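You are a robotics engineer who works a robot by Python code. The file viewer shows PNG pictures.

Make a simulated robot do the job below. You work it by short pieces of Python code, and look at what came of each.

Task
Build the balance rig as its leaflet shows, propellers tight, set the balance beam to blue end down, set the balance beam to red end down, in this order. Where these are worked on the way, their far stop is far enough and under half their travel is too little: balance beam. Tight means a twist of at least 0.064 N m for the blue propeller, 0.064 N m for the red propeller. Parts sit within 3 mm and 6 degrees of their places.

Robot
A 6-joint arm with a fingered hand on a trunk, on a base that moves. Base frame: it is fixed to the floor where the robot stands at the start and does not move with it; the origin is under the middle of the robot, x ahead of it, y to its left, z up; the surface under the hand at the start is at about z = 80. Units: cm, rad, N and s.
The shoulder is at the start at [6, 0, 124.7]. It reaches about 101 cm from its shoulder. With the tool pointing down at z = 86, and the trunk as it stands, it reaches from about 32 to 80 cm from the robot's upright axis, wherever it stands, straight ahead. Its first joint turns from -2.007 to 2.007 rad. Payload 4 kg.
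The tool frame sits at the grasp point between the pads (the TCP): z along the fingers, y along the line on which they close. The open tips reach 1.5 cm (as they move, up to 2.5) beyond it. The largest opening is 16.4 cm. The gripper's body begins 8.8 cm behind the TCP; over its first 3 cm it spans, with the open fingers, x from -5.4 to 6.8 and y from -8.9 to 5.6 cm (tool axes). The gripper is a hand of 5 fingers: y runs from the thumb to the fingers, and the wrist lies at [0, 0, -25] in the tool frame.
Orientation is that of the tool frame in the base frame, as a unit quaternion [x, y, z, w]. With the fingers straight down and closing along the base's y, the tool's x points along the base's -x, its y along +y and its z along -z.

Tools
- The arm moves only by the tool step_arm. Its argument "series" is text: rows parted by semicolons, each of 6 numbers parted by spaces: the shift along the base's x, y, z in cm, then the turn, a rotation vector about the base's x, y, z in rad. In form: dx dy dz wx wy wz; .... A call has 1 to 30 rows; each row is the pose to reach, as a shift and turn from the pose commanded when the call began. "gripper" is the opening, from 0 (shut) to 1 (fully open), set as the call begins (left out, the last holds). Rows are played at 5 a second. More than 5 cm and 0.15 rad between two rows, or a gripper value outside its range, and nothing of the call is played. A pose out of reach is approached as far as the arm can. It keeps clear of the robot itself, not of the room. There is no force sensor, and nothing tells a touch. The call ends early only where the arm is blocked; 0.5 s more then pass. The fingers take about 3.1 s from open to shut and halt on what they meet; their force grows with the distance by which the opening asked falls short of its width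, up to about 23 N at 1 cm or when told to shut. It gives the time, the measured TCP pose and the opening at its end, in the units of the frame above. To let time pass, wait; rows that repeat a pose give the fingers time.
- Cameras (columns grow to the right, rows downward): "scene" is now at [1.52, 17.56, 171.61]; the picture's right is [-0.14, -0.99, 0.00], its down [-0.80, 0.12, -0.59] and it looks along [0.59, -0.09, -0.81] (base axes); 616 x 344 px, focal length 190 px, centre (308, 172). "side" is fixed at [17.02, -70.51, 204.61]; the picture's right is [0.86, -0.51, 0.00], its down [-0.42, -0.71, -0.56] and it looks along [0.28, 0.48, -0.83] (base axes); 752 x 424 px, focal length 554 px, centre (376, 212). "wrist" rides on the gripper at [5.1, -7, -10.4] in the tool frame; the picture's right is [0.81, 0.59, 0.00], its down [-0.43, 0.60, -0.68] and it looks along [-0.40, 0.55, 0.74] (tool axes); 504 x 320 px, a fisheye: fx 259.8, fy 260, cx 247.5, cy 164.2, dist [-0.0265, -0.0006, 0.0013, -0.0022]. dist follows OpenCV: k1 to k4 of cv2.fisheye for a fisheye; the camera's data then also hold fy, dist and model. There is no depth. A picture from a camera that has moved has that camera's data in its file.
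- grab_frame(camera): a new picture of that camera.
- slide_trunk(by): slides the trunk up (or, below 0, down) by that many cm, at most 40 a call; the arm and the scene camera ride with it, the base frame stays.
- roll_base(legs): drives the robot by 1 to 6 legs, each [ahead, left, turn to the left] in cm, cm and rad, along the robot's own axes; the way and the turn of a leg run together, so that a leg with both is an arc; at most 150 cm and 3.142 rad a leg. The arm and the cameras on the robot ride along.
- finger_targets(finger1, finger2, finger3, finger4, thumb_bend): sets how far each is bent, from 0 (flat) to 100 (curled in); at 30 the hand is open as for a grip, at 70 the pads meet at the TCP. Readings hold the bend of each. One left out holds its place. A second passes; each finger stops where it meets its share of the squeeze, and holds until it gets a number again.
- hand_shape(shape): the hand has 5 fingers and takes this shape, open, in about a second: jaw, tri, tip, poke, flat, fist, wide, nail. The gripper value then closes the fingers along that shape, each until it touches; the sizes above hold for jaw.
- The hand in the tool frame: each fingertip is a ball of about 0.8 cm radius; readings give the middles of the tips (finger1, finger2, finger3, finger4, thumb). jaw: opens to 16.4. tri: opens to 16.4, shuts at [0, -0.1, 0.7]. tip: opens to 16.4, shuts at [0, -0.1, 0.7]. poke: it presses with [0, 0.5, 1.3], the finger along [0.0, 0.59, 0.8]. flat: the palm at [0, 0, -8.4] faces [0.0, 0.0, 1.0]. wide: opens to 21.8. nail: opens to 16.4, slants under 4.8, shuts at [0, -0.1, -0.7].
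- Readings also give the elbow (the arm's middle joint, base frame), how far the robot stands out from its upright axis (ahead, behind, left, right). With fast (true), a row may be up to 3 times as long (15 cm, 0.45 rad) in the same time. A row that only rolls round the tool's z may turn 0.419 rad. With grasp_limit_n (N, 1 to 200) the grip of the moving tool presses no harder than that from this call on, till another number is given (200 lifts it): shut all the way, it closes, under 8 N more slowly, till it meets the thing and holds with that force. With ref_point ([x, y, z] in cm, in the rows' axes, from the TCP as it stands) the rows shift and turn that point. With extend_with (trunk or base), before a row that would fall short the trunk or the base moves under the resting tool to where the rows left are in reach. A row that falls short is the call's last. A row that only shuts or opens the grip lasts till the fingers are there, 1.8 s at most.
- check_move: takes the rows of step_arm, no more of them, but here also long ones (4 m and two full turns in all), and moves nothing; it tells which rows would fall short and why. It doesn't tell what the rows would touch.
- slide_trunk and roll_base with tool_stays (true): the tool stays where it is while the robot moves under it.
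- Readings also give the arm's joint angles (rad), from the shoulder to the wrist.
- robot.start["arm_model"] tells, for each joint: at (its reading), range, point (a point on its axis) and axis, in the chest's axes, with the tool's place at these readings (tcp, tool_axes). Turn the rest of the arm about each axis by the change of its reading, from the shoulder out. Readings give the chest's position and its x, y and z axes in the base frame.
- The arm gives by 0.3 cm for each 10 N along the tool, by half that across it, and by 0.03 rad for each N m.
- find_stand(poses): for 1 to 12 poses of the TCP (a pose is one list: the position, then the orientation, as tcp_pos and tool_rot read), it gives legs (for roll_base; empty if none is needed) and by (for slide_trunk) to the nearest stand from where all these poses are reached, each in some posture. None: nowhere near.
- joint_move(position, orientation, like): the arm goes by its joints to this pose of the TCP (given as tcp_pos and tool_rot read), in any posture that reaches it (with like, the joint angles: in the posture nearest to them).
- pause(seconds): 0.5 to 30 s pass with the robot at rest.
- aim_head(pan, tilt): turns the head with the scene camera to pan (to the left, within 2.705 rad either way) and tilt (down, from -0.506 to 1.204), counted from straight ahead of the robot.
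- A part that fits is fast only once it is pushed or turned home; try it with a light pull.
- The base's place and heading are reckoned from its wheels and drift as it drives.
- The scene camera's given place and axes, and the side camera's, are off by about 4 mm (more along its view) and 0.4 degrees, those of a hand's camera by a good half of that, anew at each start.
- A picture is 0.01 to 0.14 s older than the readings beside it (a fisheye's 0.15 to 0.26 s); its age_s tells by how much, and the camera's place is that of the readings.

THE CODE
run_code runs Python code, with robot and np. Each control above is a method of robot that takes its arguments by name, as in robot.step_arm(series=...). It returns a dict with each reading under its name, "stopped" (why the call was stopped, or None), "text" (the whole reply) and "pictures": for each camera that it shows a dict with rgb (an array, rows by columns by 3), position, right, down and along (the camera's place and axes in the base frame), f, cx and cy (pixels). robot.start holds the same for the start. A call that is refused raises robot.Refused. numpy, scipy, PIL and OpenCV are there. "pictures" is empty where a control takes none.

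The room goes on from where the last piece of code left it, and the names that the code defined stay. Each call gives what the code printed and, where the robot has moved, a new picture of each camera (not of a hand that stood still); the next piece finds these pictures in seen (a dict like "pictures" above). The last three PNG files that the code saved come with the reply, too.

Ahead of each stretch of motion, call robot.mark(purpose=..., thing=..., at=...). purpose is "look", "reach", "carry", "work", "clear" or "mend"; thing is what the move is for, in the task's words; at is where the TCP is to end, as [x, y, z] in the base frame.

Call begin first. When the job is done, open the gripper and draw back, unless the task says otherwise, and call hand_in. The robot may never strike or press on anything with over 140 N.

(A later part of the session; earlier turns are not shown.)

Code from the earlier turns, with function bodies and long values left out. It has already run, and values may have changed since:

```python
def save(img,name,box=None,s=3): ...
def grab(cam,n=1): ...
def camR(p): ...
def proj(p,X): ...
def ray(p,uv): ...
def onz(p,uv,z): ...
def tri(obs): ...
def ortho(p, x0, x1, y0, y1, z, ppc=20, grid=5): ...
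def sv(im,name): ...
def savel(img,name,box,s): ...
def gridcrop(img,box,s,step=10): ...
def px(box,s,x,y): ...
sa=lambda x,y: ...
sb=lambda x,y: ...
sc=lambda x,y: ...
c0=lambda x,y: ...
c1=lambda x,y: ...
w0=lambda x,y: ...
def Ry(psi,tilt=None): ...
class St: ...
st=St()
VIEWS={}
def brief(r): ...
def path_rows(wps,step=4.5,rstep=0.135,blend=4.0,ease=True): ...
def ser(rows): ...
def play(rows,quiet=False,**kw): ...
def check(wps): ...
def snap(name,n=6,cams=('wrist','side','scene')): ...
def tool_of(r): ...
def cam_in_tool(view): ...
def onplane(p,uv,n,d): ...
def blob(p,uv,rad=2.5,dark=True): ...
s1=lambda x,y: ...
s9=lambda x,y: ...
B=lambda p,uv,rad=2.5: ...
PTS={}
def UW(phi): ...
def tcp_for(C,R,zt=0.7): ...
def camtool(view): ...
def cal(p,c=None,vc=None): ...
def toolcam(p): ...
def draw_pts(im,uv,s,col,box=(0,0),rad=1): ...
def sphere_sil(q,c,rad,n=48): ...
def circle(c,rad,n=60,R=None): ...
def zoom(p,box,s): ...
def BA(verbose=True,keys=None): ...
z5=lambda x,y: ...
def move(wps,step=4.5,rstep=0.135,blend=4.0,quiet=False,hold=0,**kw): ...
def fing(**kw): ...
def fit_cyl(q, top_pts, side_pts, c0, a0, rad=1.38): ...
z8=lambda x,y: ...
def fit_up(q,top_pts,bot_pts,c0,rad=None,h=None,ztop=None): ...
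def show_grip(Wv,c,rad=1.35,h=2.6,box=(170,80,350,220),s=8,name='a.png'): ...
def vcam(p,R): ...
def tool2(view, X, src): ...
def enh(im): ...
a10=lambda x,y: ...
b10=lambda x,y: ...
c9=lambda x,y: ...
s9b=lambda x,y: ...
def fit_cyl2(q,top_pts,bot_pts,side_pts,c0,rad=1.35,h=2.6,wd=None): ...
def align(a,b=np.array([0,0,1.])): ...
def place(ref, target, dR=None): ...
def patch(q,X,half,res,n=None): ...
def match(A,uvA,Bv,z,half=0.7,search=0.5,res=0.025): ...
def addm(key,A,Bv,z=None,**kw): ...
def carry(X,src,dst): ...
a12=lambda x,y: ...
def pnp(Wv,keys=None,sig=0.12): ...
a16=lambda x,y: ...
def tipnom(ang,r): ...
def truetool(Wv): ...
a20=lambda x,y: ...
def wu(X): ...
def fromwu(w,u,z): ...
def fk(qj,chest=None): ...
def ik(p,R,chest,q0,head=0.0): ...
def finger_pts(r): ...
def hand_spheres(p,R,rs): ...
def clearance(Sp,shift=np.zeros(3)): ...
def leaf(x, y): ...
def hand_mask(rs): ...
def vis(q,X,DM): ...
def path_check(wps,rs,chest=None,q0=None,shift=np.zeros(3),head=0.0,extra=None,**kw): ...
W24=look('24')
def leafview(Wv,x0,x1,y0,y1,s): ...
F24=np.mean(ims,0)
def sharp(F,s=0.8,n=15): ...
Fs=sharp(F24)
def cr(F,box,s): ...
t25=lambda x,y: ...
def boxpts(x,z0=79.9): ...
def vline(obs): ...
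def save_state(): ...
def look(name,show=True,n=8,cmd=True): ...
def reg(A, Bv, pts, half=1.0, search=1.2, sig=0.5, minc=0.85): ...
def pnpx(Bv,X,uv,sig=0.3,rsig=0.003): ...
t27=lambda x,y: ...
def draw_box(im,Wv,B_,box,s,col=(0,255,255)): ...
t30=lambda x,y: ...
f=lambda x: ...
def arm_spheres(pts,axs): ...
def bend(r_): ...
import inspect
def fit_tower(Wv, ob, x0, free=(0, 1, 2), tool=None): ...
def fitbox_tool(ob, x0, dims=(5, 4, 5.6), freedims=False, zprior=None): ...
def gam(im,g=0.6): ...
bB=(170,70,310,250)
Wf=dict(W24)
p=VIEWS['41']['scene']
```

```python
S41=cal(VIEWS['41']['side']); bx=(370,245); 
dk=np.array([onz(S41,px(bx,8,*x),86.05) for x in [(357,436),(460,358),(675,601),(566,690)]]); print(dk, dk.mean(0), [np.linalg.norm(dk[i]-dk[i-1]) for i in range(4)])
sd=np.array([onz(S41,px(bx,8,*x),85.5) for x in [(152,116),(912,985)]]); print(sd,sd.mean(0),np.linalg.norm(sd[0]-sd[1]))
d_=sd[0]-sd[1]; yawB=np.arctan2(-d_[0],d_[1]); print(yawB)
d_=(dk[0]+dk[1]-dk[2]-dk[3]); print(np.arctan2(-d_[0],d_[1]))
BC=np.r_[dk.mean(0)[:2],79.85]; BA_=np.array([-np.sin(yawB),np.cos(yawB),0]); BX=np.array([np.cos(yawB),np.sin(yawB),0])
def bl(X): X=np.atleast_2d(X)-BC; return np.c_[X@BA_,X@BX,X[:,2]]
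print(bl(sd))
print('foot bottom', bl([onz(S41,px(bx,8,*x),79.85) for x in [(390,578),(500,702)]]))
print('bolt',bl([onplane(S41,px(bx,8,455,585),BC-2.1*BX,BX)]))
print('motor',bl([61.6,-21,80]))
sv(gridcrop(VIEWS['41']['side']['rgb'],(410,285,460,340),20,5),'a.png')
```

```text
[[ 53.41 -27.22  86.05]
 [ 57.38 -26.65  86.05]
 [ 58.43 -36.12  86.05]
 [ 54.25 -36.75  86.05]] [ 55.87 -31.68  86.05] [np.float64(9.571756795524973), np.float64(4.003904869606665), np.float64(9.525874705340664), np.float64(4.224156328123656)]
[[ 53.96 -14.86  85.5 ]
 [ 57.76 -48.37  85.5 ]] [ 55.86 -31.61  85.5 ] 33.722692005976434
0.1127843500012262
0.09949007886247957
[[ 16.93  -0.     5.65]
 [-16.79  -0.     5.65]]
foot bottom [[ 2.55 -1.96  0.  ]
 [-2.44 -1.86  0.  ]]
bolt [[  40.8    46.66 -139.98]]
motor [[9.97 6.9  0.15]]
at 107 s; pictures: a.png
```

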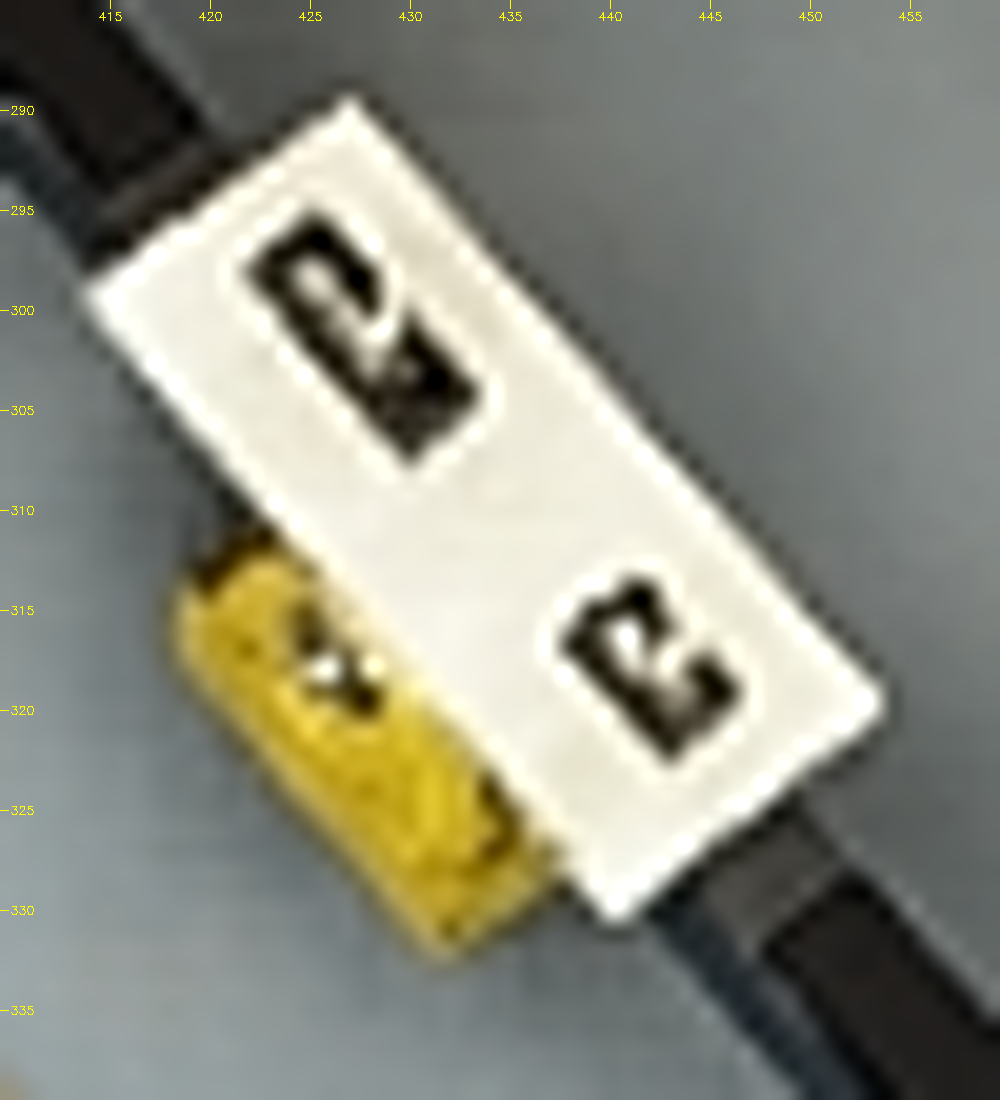

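```python
a1=enh(leafview(Wf,130,330,570,730,4.0)); a2=enh(leafview(Wf,300,500,820,980,4.0))
sideavg=dict(VIEWS['41']['side']); sideavg['rgb']=np.mean([VIEWS[str(k)]['side']['rgb'].astype(float) for k in range(38,42)],0).astype(np.uint8)
a3=enh(leafview(sideavg,760,1480,800,1100,1600/720.))
sv(np.vstack([np.hstack([a1,a2]),a3[:,:1600]]),'a.png')
for k in VIEWS:
    if 'wrist' in VIEWS[k]:
        p=VIEWS[k]['wrist']
        for nm in('bluebrd','purple'):
            uv=proj(cal(p),PTS[nm])[0]; d=np.linalg.norm(p['position']-PTS[nm])
            if 0<uv[0]<504 and 0<uv[1]<320 and d<60: print(k,nm,np.round(uv),round(d,1),np.round(p['position'],1))
save(sideavg['rgb'],'b.png',(290,172,342,220),18)
```

```text
0 bluebrd [340. 141.] 57.8 [ 45.1 -20.5 124.2]
0 purple [321. 120.] 53.4 [ 45.1 -20.5 124.2]
1 purple [369. 210.] 55.5 [ 56.4 -36.  110.3]
2 bluebrd [458. 227.] 56.1 [ 61.4 -33.2  99.6]
2 purple [450. 216.] 49.2 [ 61.4 -33.2  99.6]
3 bluebrd [470. 247.] 55.1 [ 60.3 -33.4  96.1]
3 purple [463. 238.] 47.9 [ 60.3 -33.4  96.1]
4 bluebrd [460. 241.] 59.6 [ 60.7 -37.5  98.4]
4 purple [453. 233.] 52.5 [ 60.7 -37.5  98.4]
5 bluebrd [467. 255.] 58.7 [ 59.7 -37.8  94.7]
5 purple [461. 248.] 51.5 [ 59.7 -37.8  94.7]
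6 bluebrd [468. 256.] 58.6 [ 59.5 -37.8  94.6]
6 purple [462. 249.] 51.4 [ 59.5 -37.8  94.6]
7 bluebrd [469. 256.] 57.4 [ 57.8 -37.   94. ]
7 purple [464. 249.] 50.2 [ 57.8 -37.   94. ]
8 bluebrd [442. 203.] 54.7 [ 58.7 -29.9 105.2]
8 purple [430. 188.] 48.2 [ 58.7 -29.9 105.2]
17 purple [460. 266.] 59.3 [ 58.2 -46.4  94.2]
19 bluebrd [384.  86.] 30.2 [ 58.8   1.3 103.9]
19 purple [341.  41.] 26.4 [ 58.8   1.3 103.9]
20 bluebrd [325.  10.] 23.3 [ 56.9  12.8 102. ]
21 bluebrd [331.  14.] 19.7 [55.8 12.7 98.4]
22 bluebrd [346.  10.] 18.2 [55.8 12.8 96.7]
23 bluebrd [342.  12.] 18.4 [55.7 12.7 97. ]
25 bluebrd [495.  61.] 54.4 [ 82.7   8.4 121.8]
26 bluebrd [495.  61.] 54.6 [ 83.    8.3 121.7]
at 107 s; pictures: a.png, b.png
```

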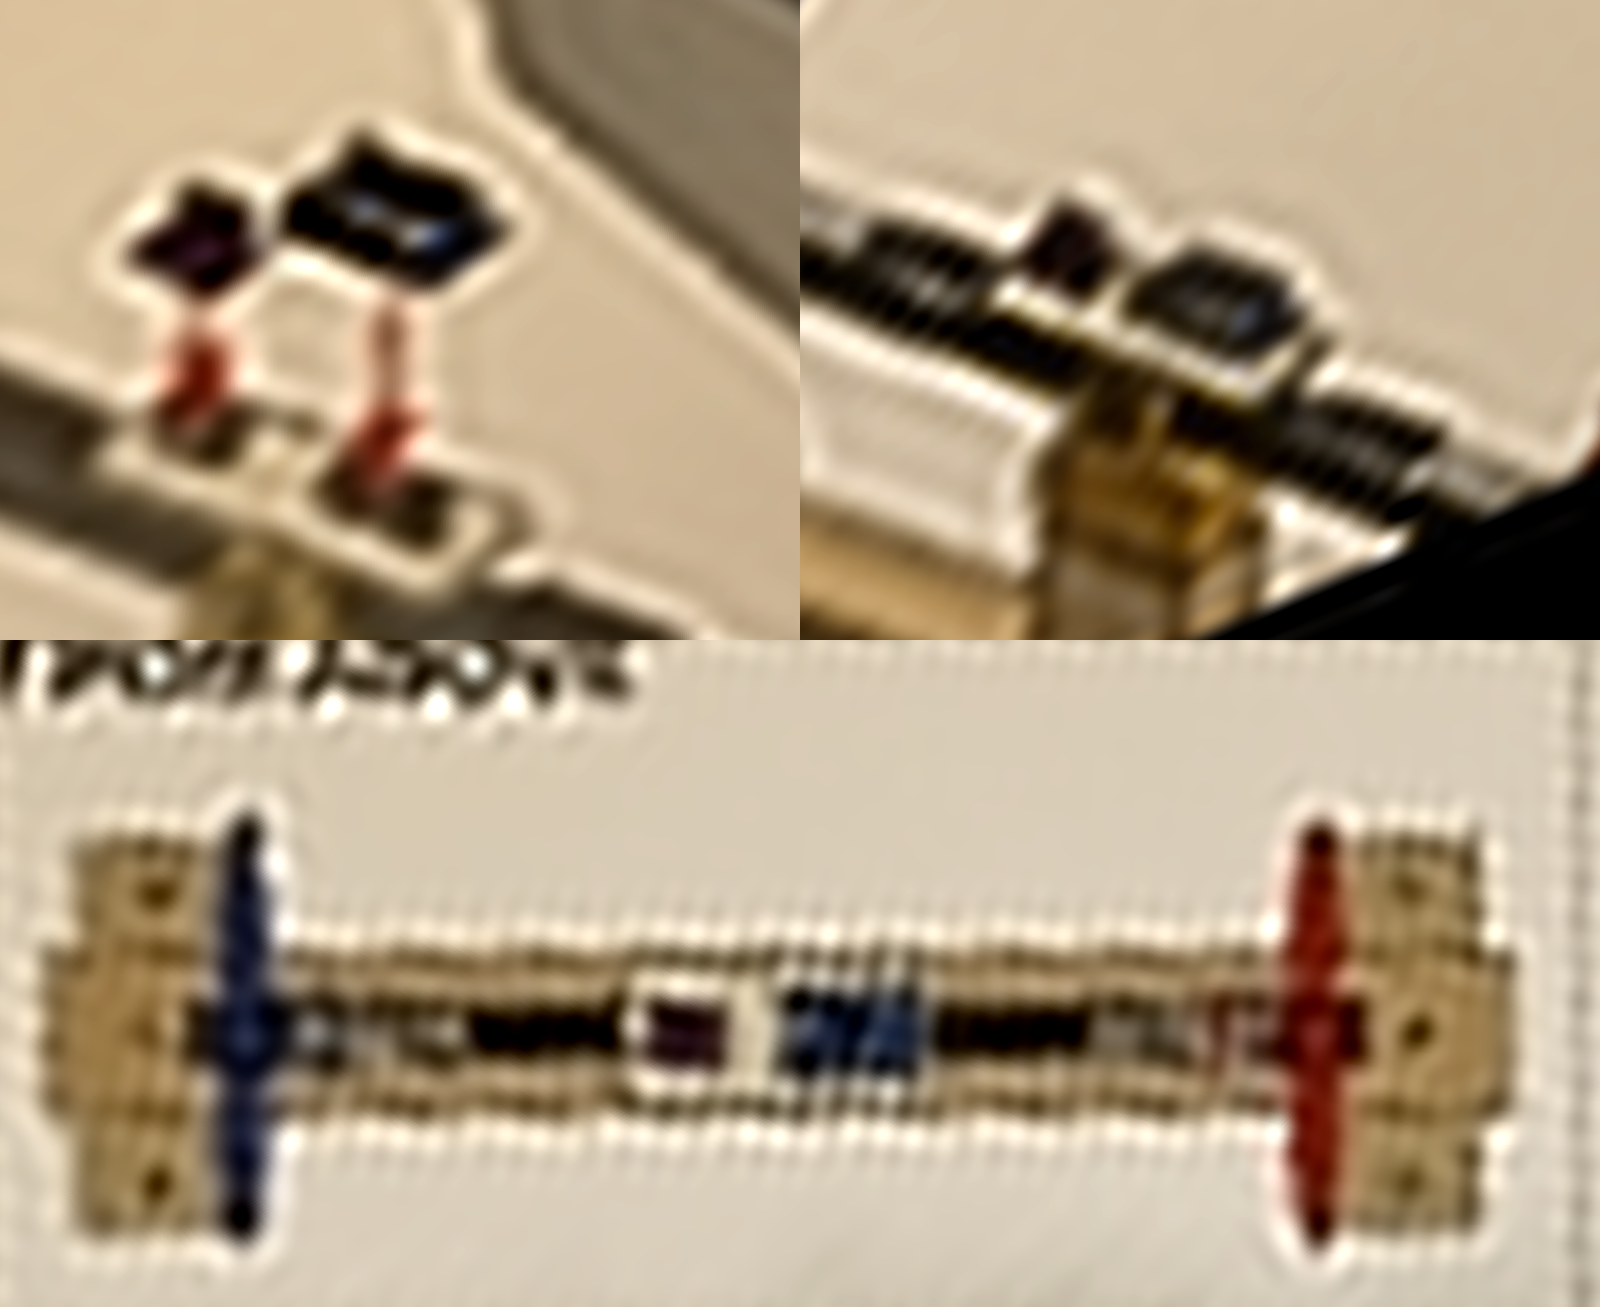

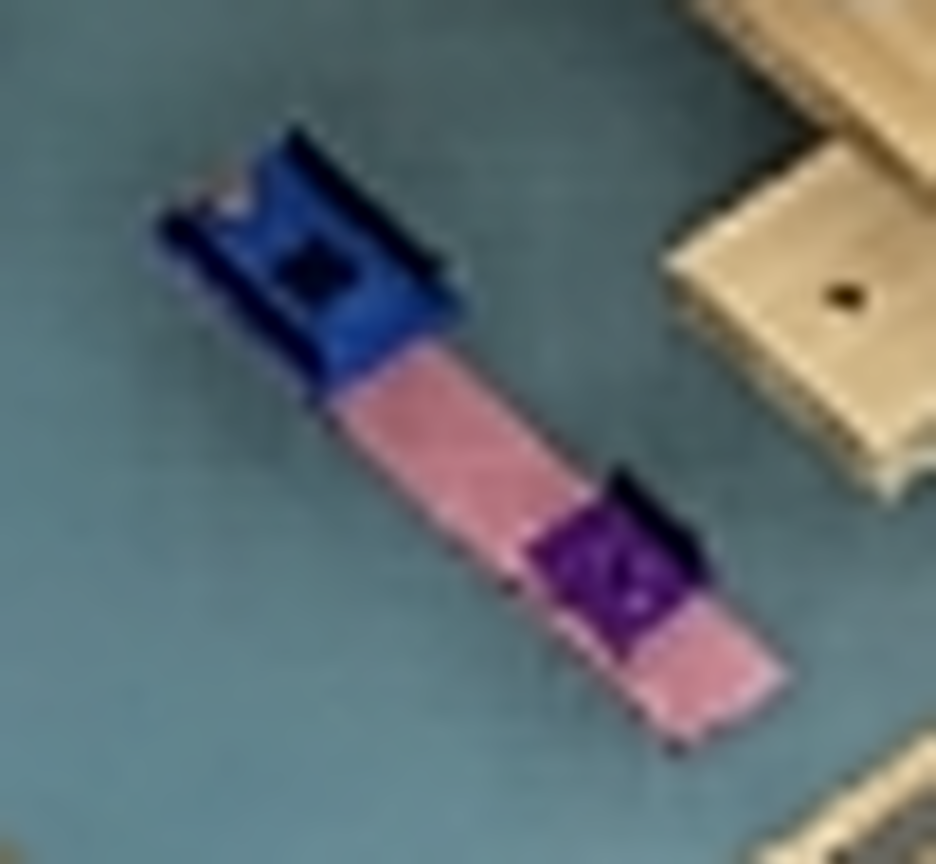

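```python
yawB=0.108; BA_=np.array([-np.sin(yawB),np.cos(yawB),0]); BX=np.array([np.cos(yawB),np.sin(yawB),0])
BC=np.array([55.86,-31.55,79.85])
RB=Ry(yawB-np.pi/2)
hov=BC+0.3*BX; hov[2]=92.0
p0=st.p.copy(); Rs=st.R
wps=[(p0+[0,0,9.5],Rs),(np.array([54.5,12,96.5]),Ry(-0.15)),(hov+[0,8,3.0],Ry(-1.3)),(hov,RB)]
path_check(wps,[5.3]*5)
robot.mark(purpose='clear',thing='tower',at=[float(x) for x in p0+[0,0,9.5]])
r=play([(p0+[0,0,-0.3],Rs)]*3,gripper=0.55)
```

```text
19 rows; ik ok True hand {'wall': 32.0, 'table': 6.5, 'quad': 6.5, 'rig': 25.7} arm {'wall': 35.8, 'table': 29.0, 'quad': 20.1, 'rig': 38.7} 
  q end [ 0.57  0.87  0.    1.53 -0.    0.74 -0.68] qmin [-0.58  0.58  0.    1.53 -0.    0.61 -1.55] qmax [ 0.57  0.92  0.    1.95  0.03  0.74 -0.68]
t 108.0 tcp [54.05, 32.79, 85.39] rot [-0.267, 0.964, 0.01, 0.004] open 6.3 stopped None
  err [-0.57 -0.05  0.02] rot err(mrad) [-1.65  2.9   9.64] joints [-0.585, 0.965, 0.0, 1.567, 0.031, 0.593, -1.555]
  bend [55.0, 55.0, 53.0, 56.0, 54.0] tips [[3.79, -1.43, 0.56], [2.2, 3.19, 0.75], [-2.6, 3.39, 0.68], [-3.52, -0.86, 0.69], [0.02, -3.88, 0.63]]
at 108 s; pictures: scene, wrist, side
```

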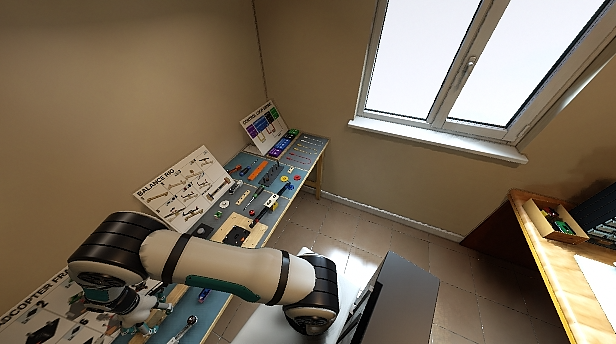

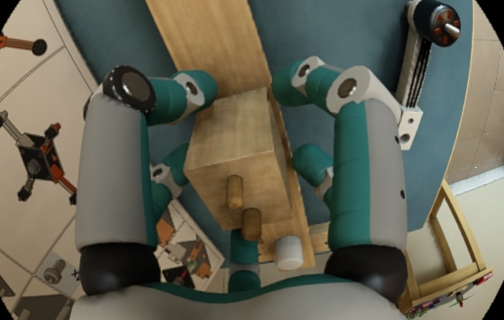

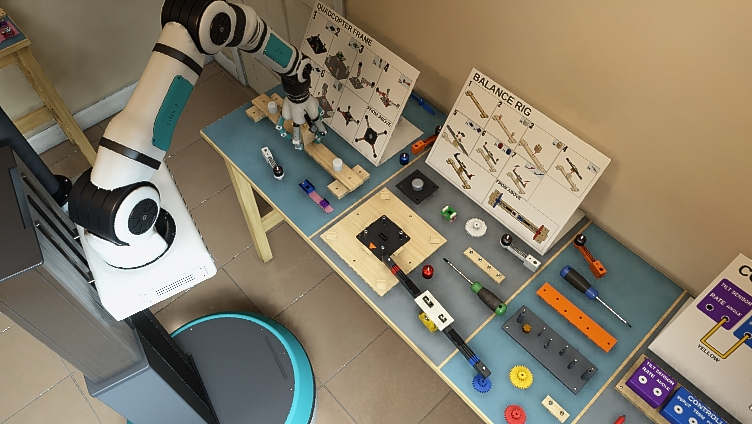

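```python
W42=look('42',show=False)
sv(gridcrop(gam(W42['rgb'],0.8),bB,7),'b.png')
rows=path_rows(wps)
robot.mark(purpose='reach',thing='beam',at=[float(BC[0]),float(BC[1]),81.6])
r=play(rows+[rows[-1]]*1)
r=robot.hand_shape(shape='tri'); st.last=r; brief(r)
W43=look('43')
```

```text
camtool err [-0.31  0.06  0.16] [-2.67  4.71 12.84]
t 113.3 tcp [55.74, -31.36, 92.09] rot [0.664, 0.748, 0.002, -0.001] open 8.96 stopped None
  err [-0.42  0.16  0.09] rot err(mrad) [ 4.31 -1.18 10.84] joints [0.571, 0.855, 0.0, 1.562, 0.005, 0.723, -0.695]
  bend [48.0, 48.0, 48.0, 48.0, 48.0] tips [[4.99, -1.57, 0.73], [3.13, 4.3, 0.69], [-3.14, 4.13, 0.75], [-5.07, -1.64, 0.59], [-0.08, -5.28, 0.7]]
t 114.2 tcp [55.74, -31.36, 92.09] rot [0.664, 0.748, 0.002, -0.001] open 16.07 stopped None
  err [-0.42  0.16  0.09] rot err(mrad) [ 4.31 -1.18 10.84] joints [0.571, 0.855, 0.0, 1.562, 0.005, 0.723, -0.695]
  bend [10.0, 30.0, 30.0, 12.0, 31.0] tips [[10.91, -3.48, -0.82], [5.24, 7.1, 0.8], [-5.36, 7.3, 0.7], [-10.55, -3.58, -0.55], [0.0, -8.89, 0.72]]
camtool err [-0.44 -0.04  0.13] [ 4.92 -2.21 12.54]
at 114 s; pictures: scene, wrist, side, b.png, w.png
```

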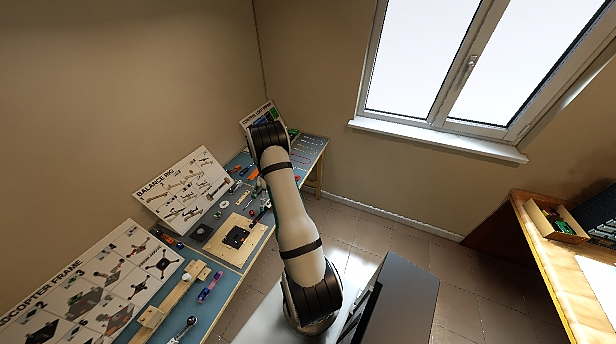

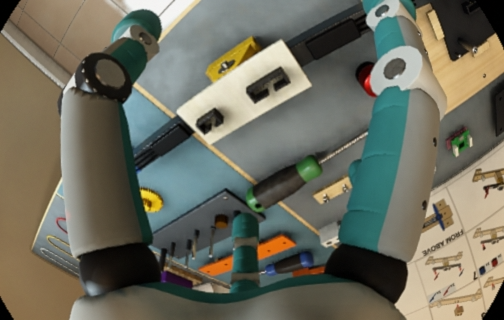

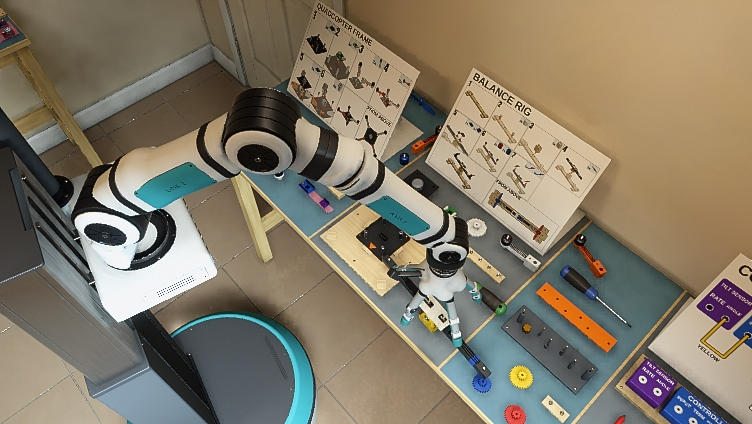

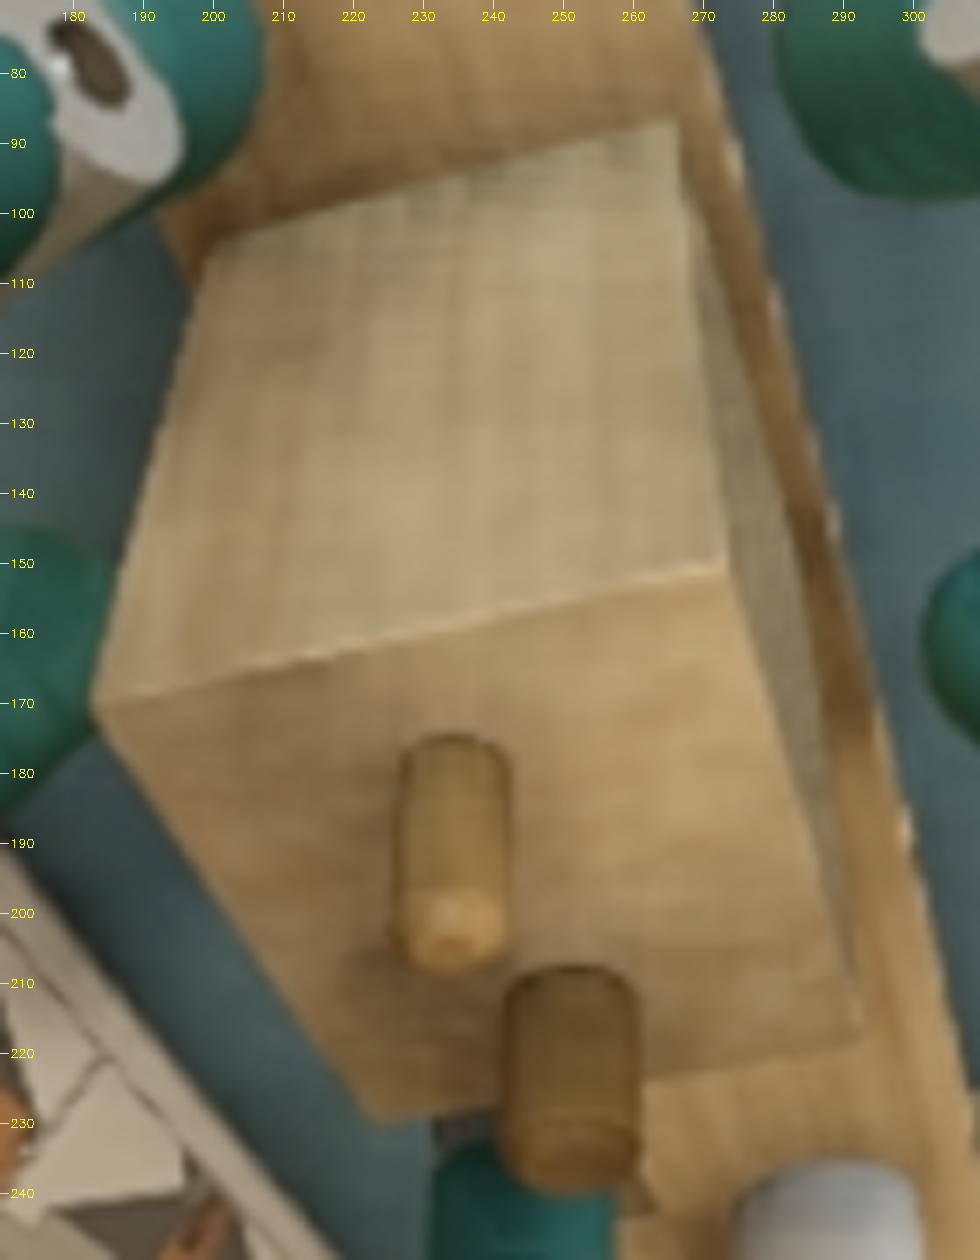

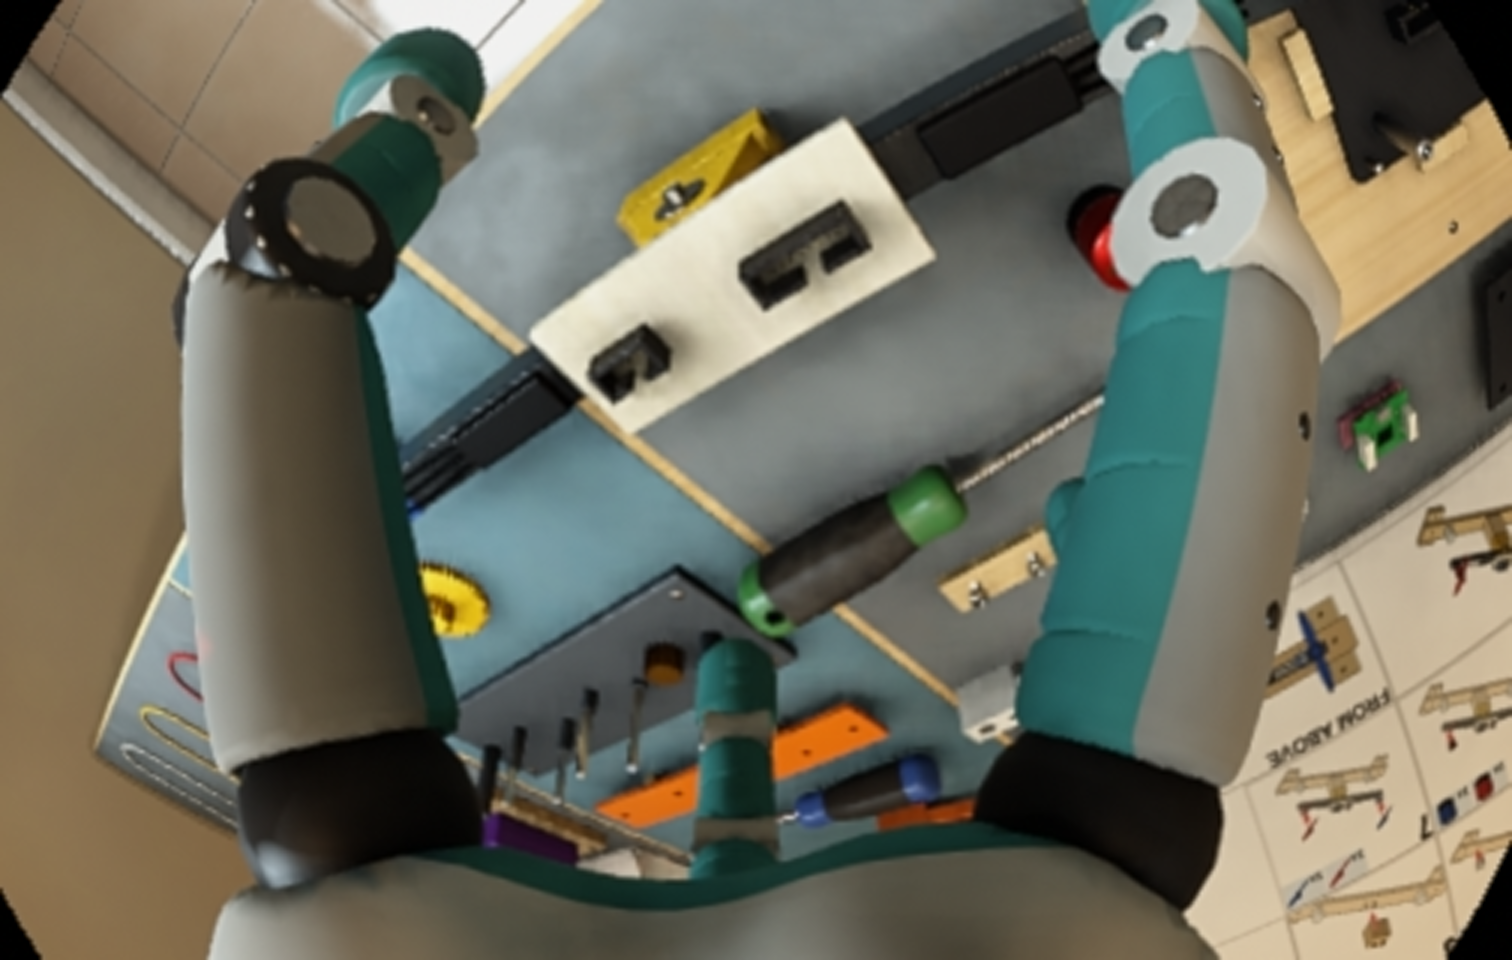

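```python
ob42={(-1,-1,1):px(bB,7,728,570),(-1,1,1):px(bB,7,88,712),(1,1,1):px(bB,7,382,1127),(1,-1,1):px(bB,7,865,1041),(-1,-1,0):px(bB,7,675,118),(-1,1,0):px(bB,7,203,250)}
x42,f42=fitbox_tool(ob42,np.r_[0,0,2.8,0,0,0]); t42,R42=truetool(W42); print(wu(t42+R42.apply(f42([(0,0,0),(0,0,1),(-.52,0,1),(.52,0,1)]))))
bC=(165,25,325,155); sv(gridcrop(gam(W43['rgb'],0.8),bC,9),'a.png')
bD=(200,30,270,90); sv(gridcrop(W43['rgb'],bD,18,5),'b.png')
```

```text
res [-0.2 -0.2  0.5  0.4 -0.7  0.2  0.4  0.3 -1.3 -0.   1.2 -0.7]
[[60.54 21.4  82.44]
 [60.49 21.43 88.04]
 [60.49 20.13 88.05]
 [60.49 22.73 88.04]]
at 114 s; pictures: a.png, b.png
```

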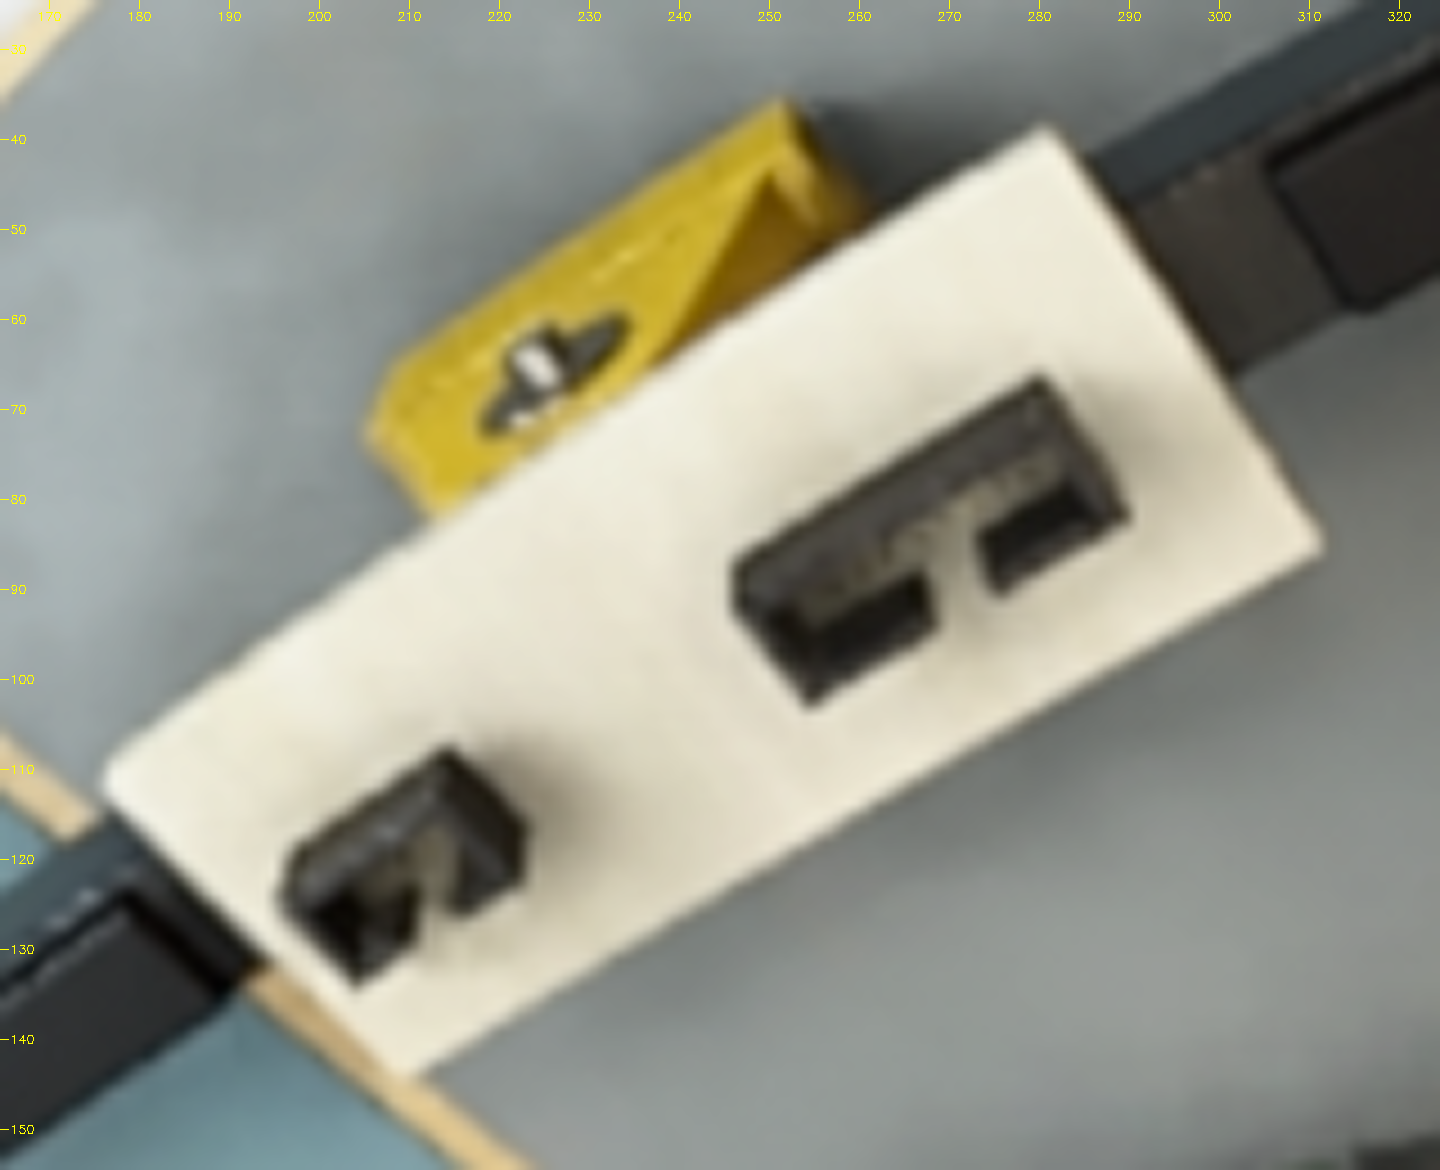

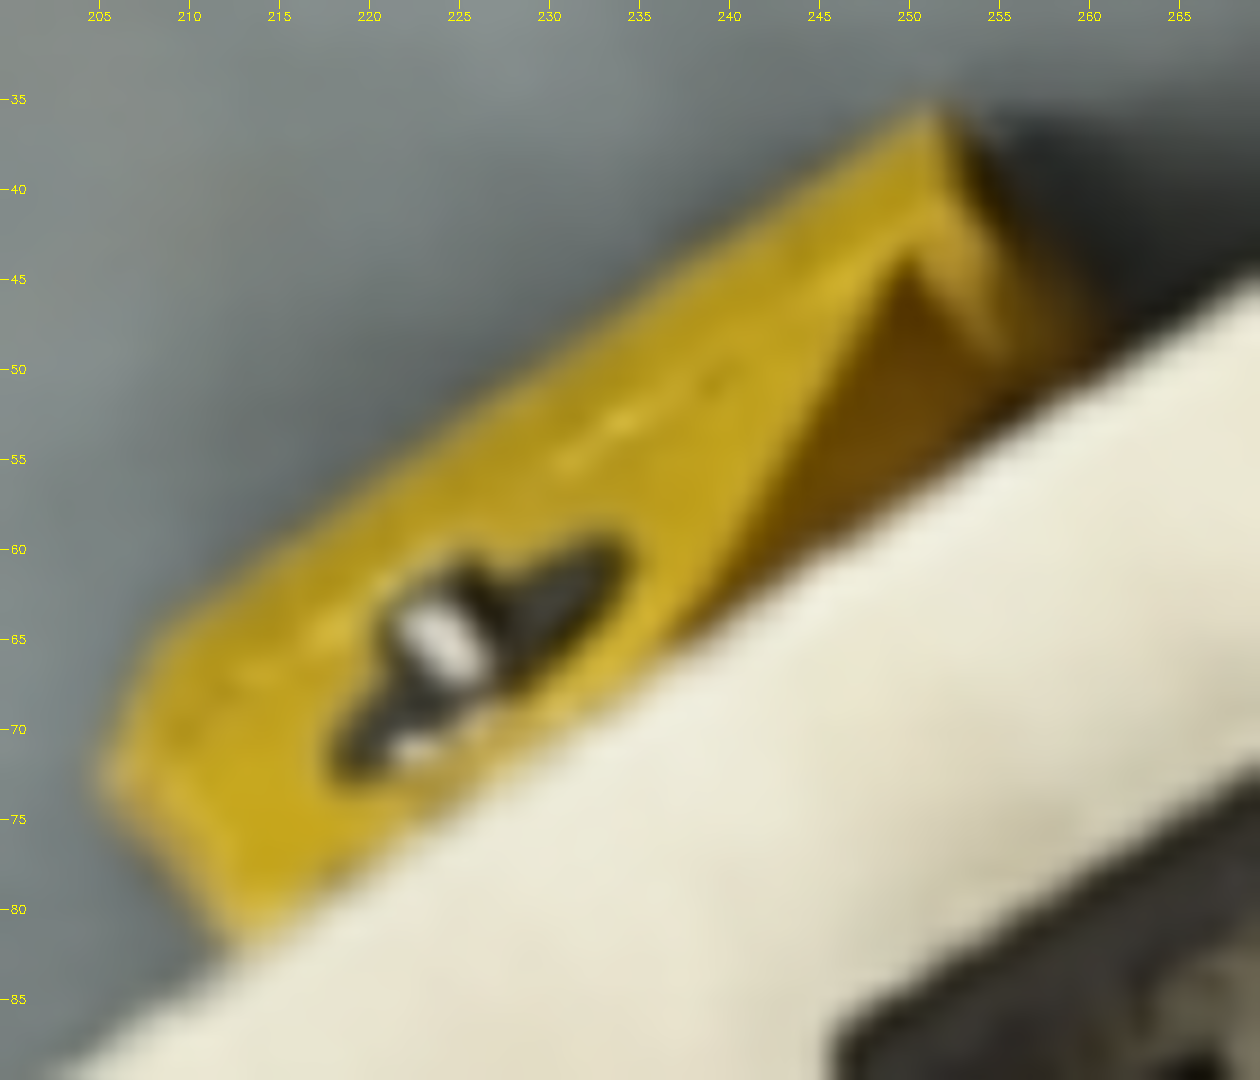

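```python
qv=cal(W43)
dk=np.array([onz(qv,px(bC,9,*x),86.0) for x in [(1045,122),(1327,548),(405,1083),(100,790)]]); print(bl(dk),[np.linalg.norm(dk[i]-dk[i-1]).round(2) for i in range(4)])
fb=np.array([onz(qv,px(bD,18,*x),79.8) for x in [(940,100),(158,640)]]); print('foot bottom',bl(fb),np.linalg.norm(fb[0]-fb[1]))
pl=fb.mean(0)@BX
for nm,x in dict(topR=(935,215),topL=(100,775),cheek=(910,255),cheek2=(680,645),washerR=(632,560),washerL=(330,770),line=(620,420)).items(): print(nm,bl(onplane(qv,px(bD,18,*x),BX,pl)))
# triangulate the deck with the side camera
for a_,b_ in zip([(1045,122),(1327,548),(405,1083),(100,790)],[(357,436),(460,358),(675,601),(566,690)]):
    print(tri([(qv,px(bC,9,*a_)),(S41,px((370,245),8,*b_))]))
```

```text
[[ 4.42 -1.93  6.15]
 [ 4.47  2.26  6.15]
 [-4.93  2.27  6.15]
 [-5.01 -1.71  6.15]] [np.float64(9.43), np.float64(4.18), np.float64(9.41), np.float64(3.97)]
foot bottom [[ 2.21 -1.8  -0.05]
 [-2.7  -1.77 -0.05]] 4.905642946705511
topR [[ 2.13 -1.78  1.95]]
topL [[-2.74 -1.78  1.79]]
cheek [[ 1.98 -1.78  2.35]]
cheek2 [[ 0.87 -1.78  5.7 ]]
washerR [[ 0.56 -1.78  4.2 ]]
washerL [[-1.02 -1.78  4.26]]
line [[ 0.38 -1.78  1.93]]
(array([ 53.32, -27.36,  86.44]), [array([-0.2, -0.3]), array([ 0.1, -0.1])])
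(array([ 57.17, -26.89,  86.77]), [array([-0.4, -0.4]), array([ 0.1, -0.1])])
(array([ 58.46, -36.12,  86.17]), [array([-0.6, -0.7]), array([ 0.2, -0.3])])
(array([ 54.49, -36.7 ,  85.97]), [array([-1.5, -2.2]), array([ 0.7, -0.6])])
at 114 s; pictures: none, as the robot has not moved
```

```python
BCc=BC-0.25*BA_+0.22*BX
g_=BCc+0.3*BX; g_[2]=81.72
r=move([(g_,RB)],step=2.0,hold=2,gripper=0.42,grasp_limit_n=20)
W44=look('44')
```

```text
t 116.5 tcp [56.0, -31.71, 81.75] rot [0.664, 0.748, 0.002, -0.001] open 7.07 stopped None
  err [-0.4   0.03  0.03] rot err(mrad) [ 4.31 -1.18 10.84] joints [0.572, 1.08, 0.0, 1.454, 0.005, 0.606, -0.698]
  bend [0.0, 54.0, 54.0, 0.0, 52.0] tips [[11.25, -3.7, -1.05], [2.42, 3.34, 0.71], [-2.41, 3.37, 0.59], [-11.19, -3.72, -0.99], [0.04, -4.44, 0.57]]
camtool err [-0.47 -0.04 -0.02] [ 4.62 -1.59 12.52]
at 117 s; pictures: scene, wrist, side, w.png
```

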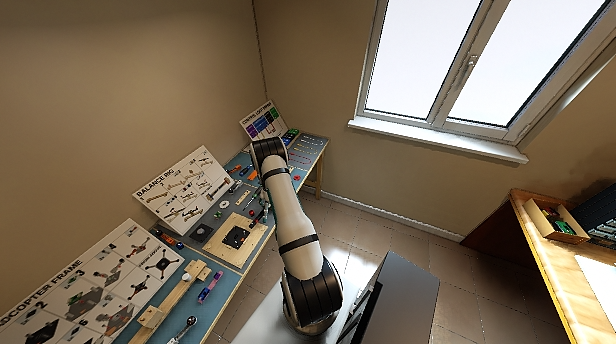

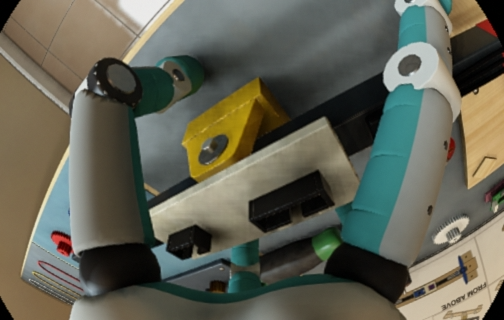

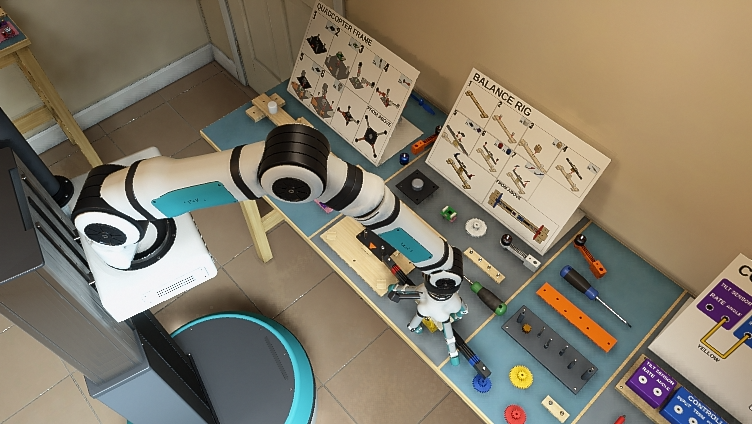

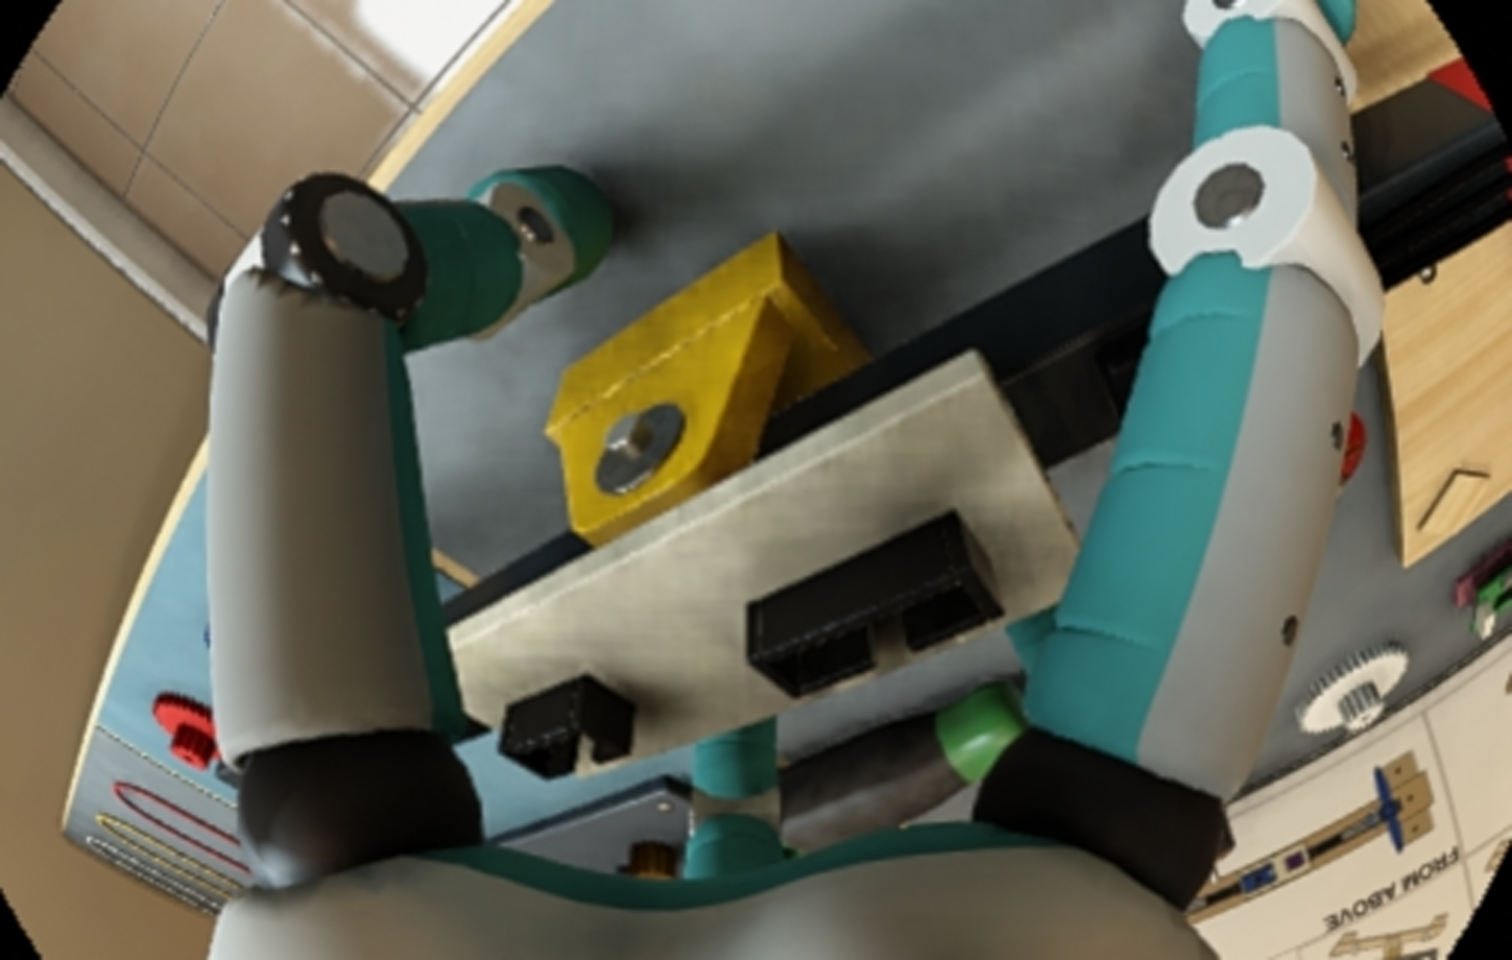

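```python
bE=(140,65,370,270); sv(gridcrop(gam(W44['rgb'],0.7),bE,6),'a.png')
bF=(170,65,300,190); sv(gridcrop(W44['rgb'],bF,10),'b.png')
W44b=dict(W44); W44b['rgb']=np.mean([robot.grab_frame(camera='wrist')['pictures']['wrist']['rgb'].astype(float) for i in range(16)],0).astype(np.uint8)
sv(enh(leafview(W44b,900,1300,860,1060,3.5)),'c.png')
```

```text
at 117 s; pictures: a.png, b.png, c.png
```

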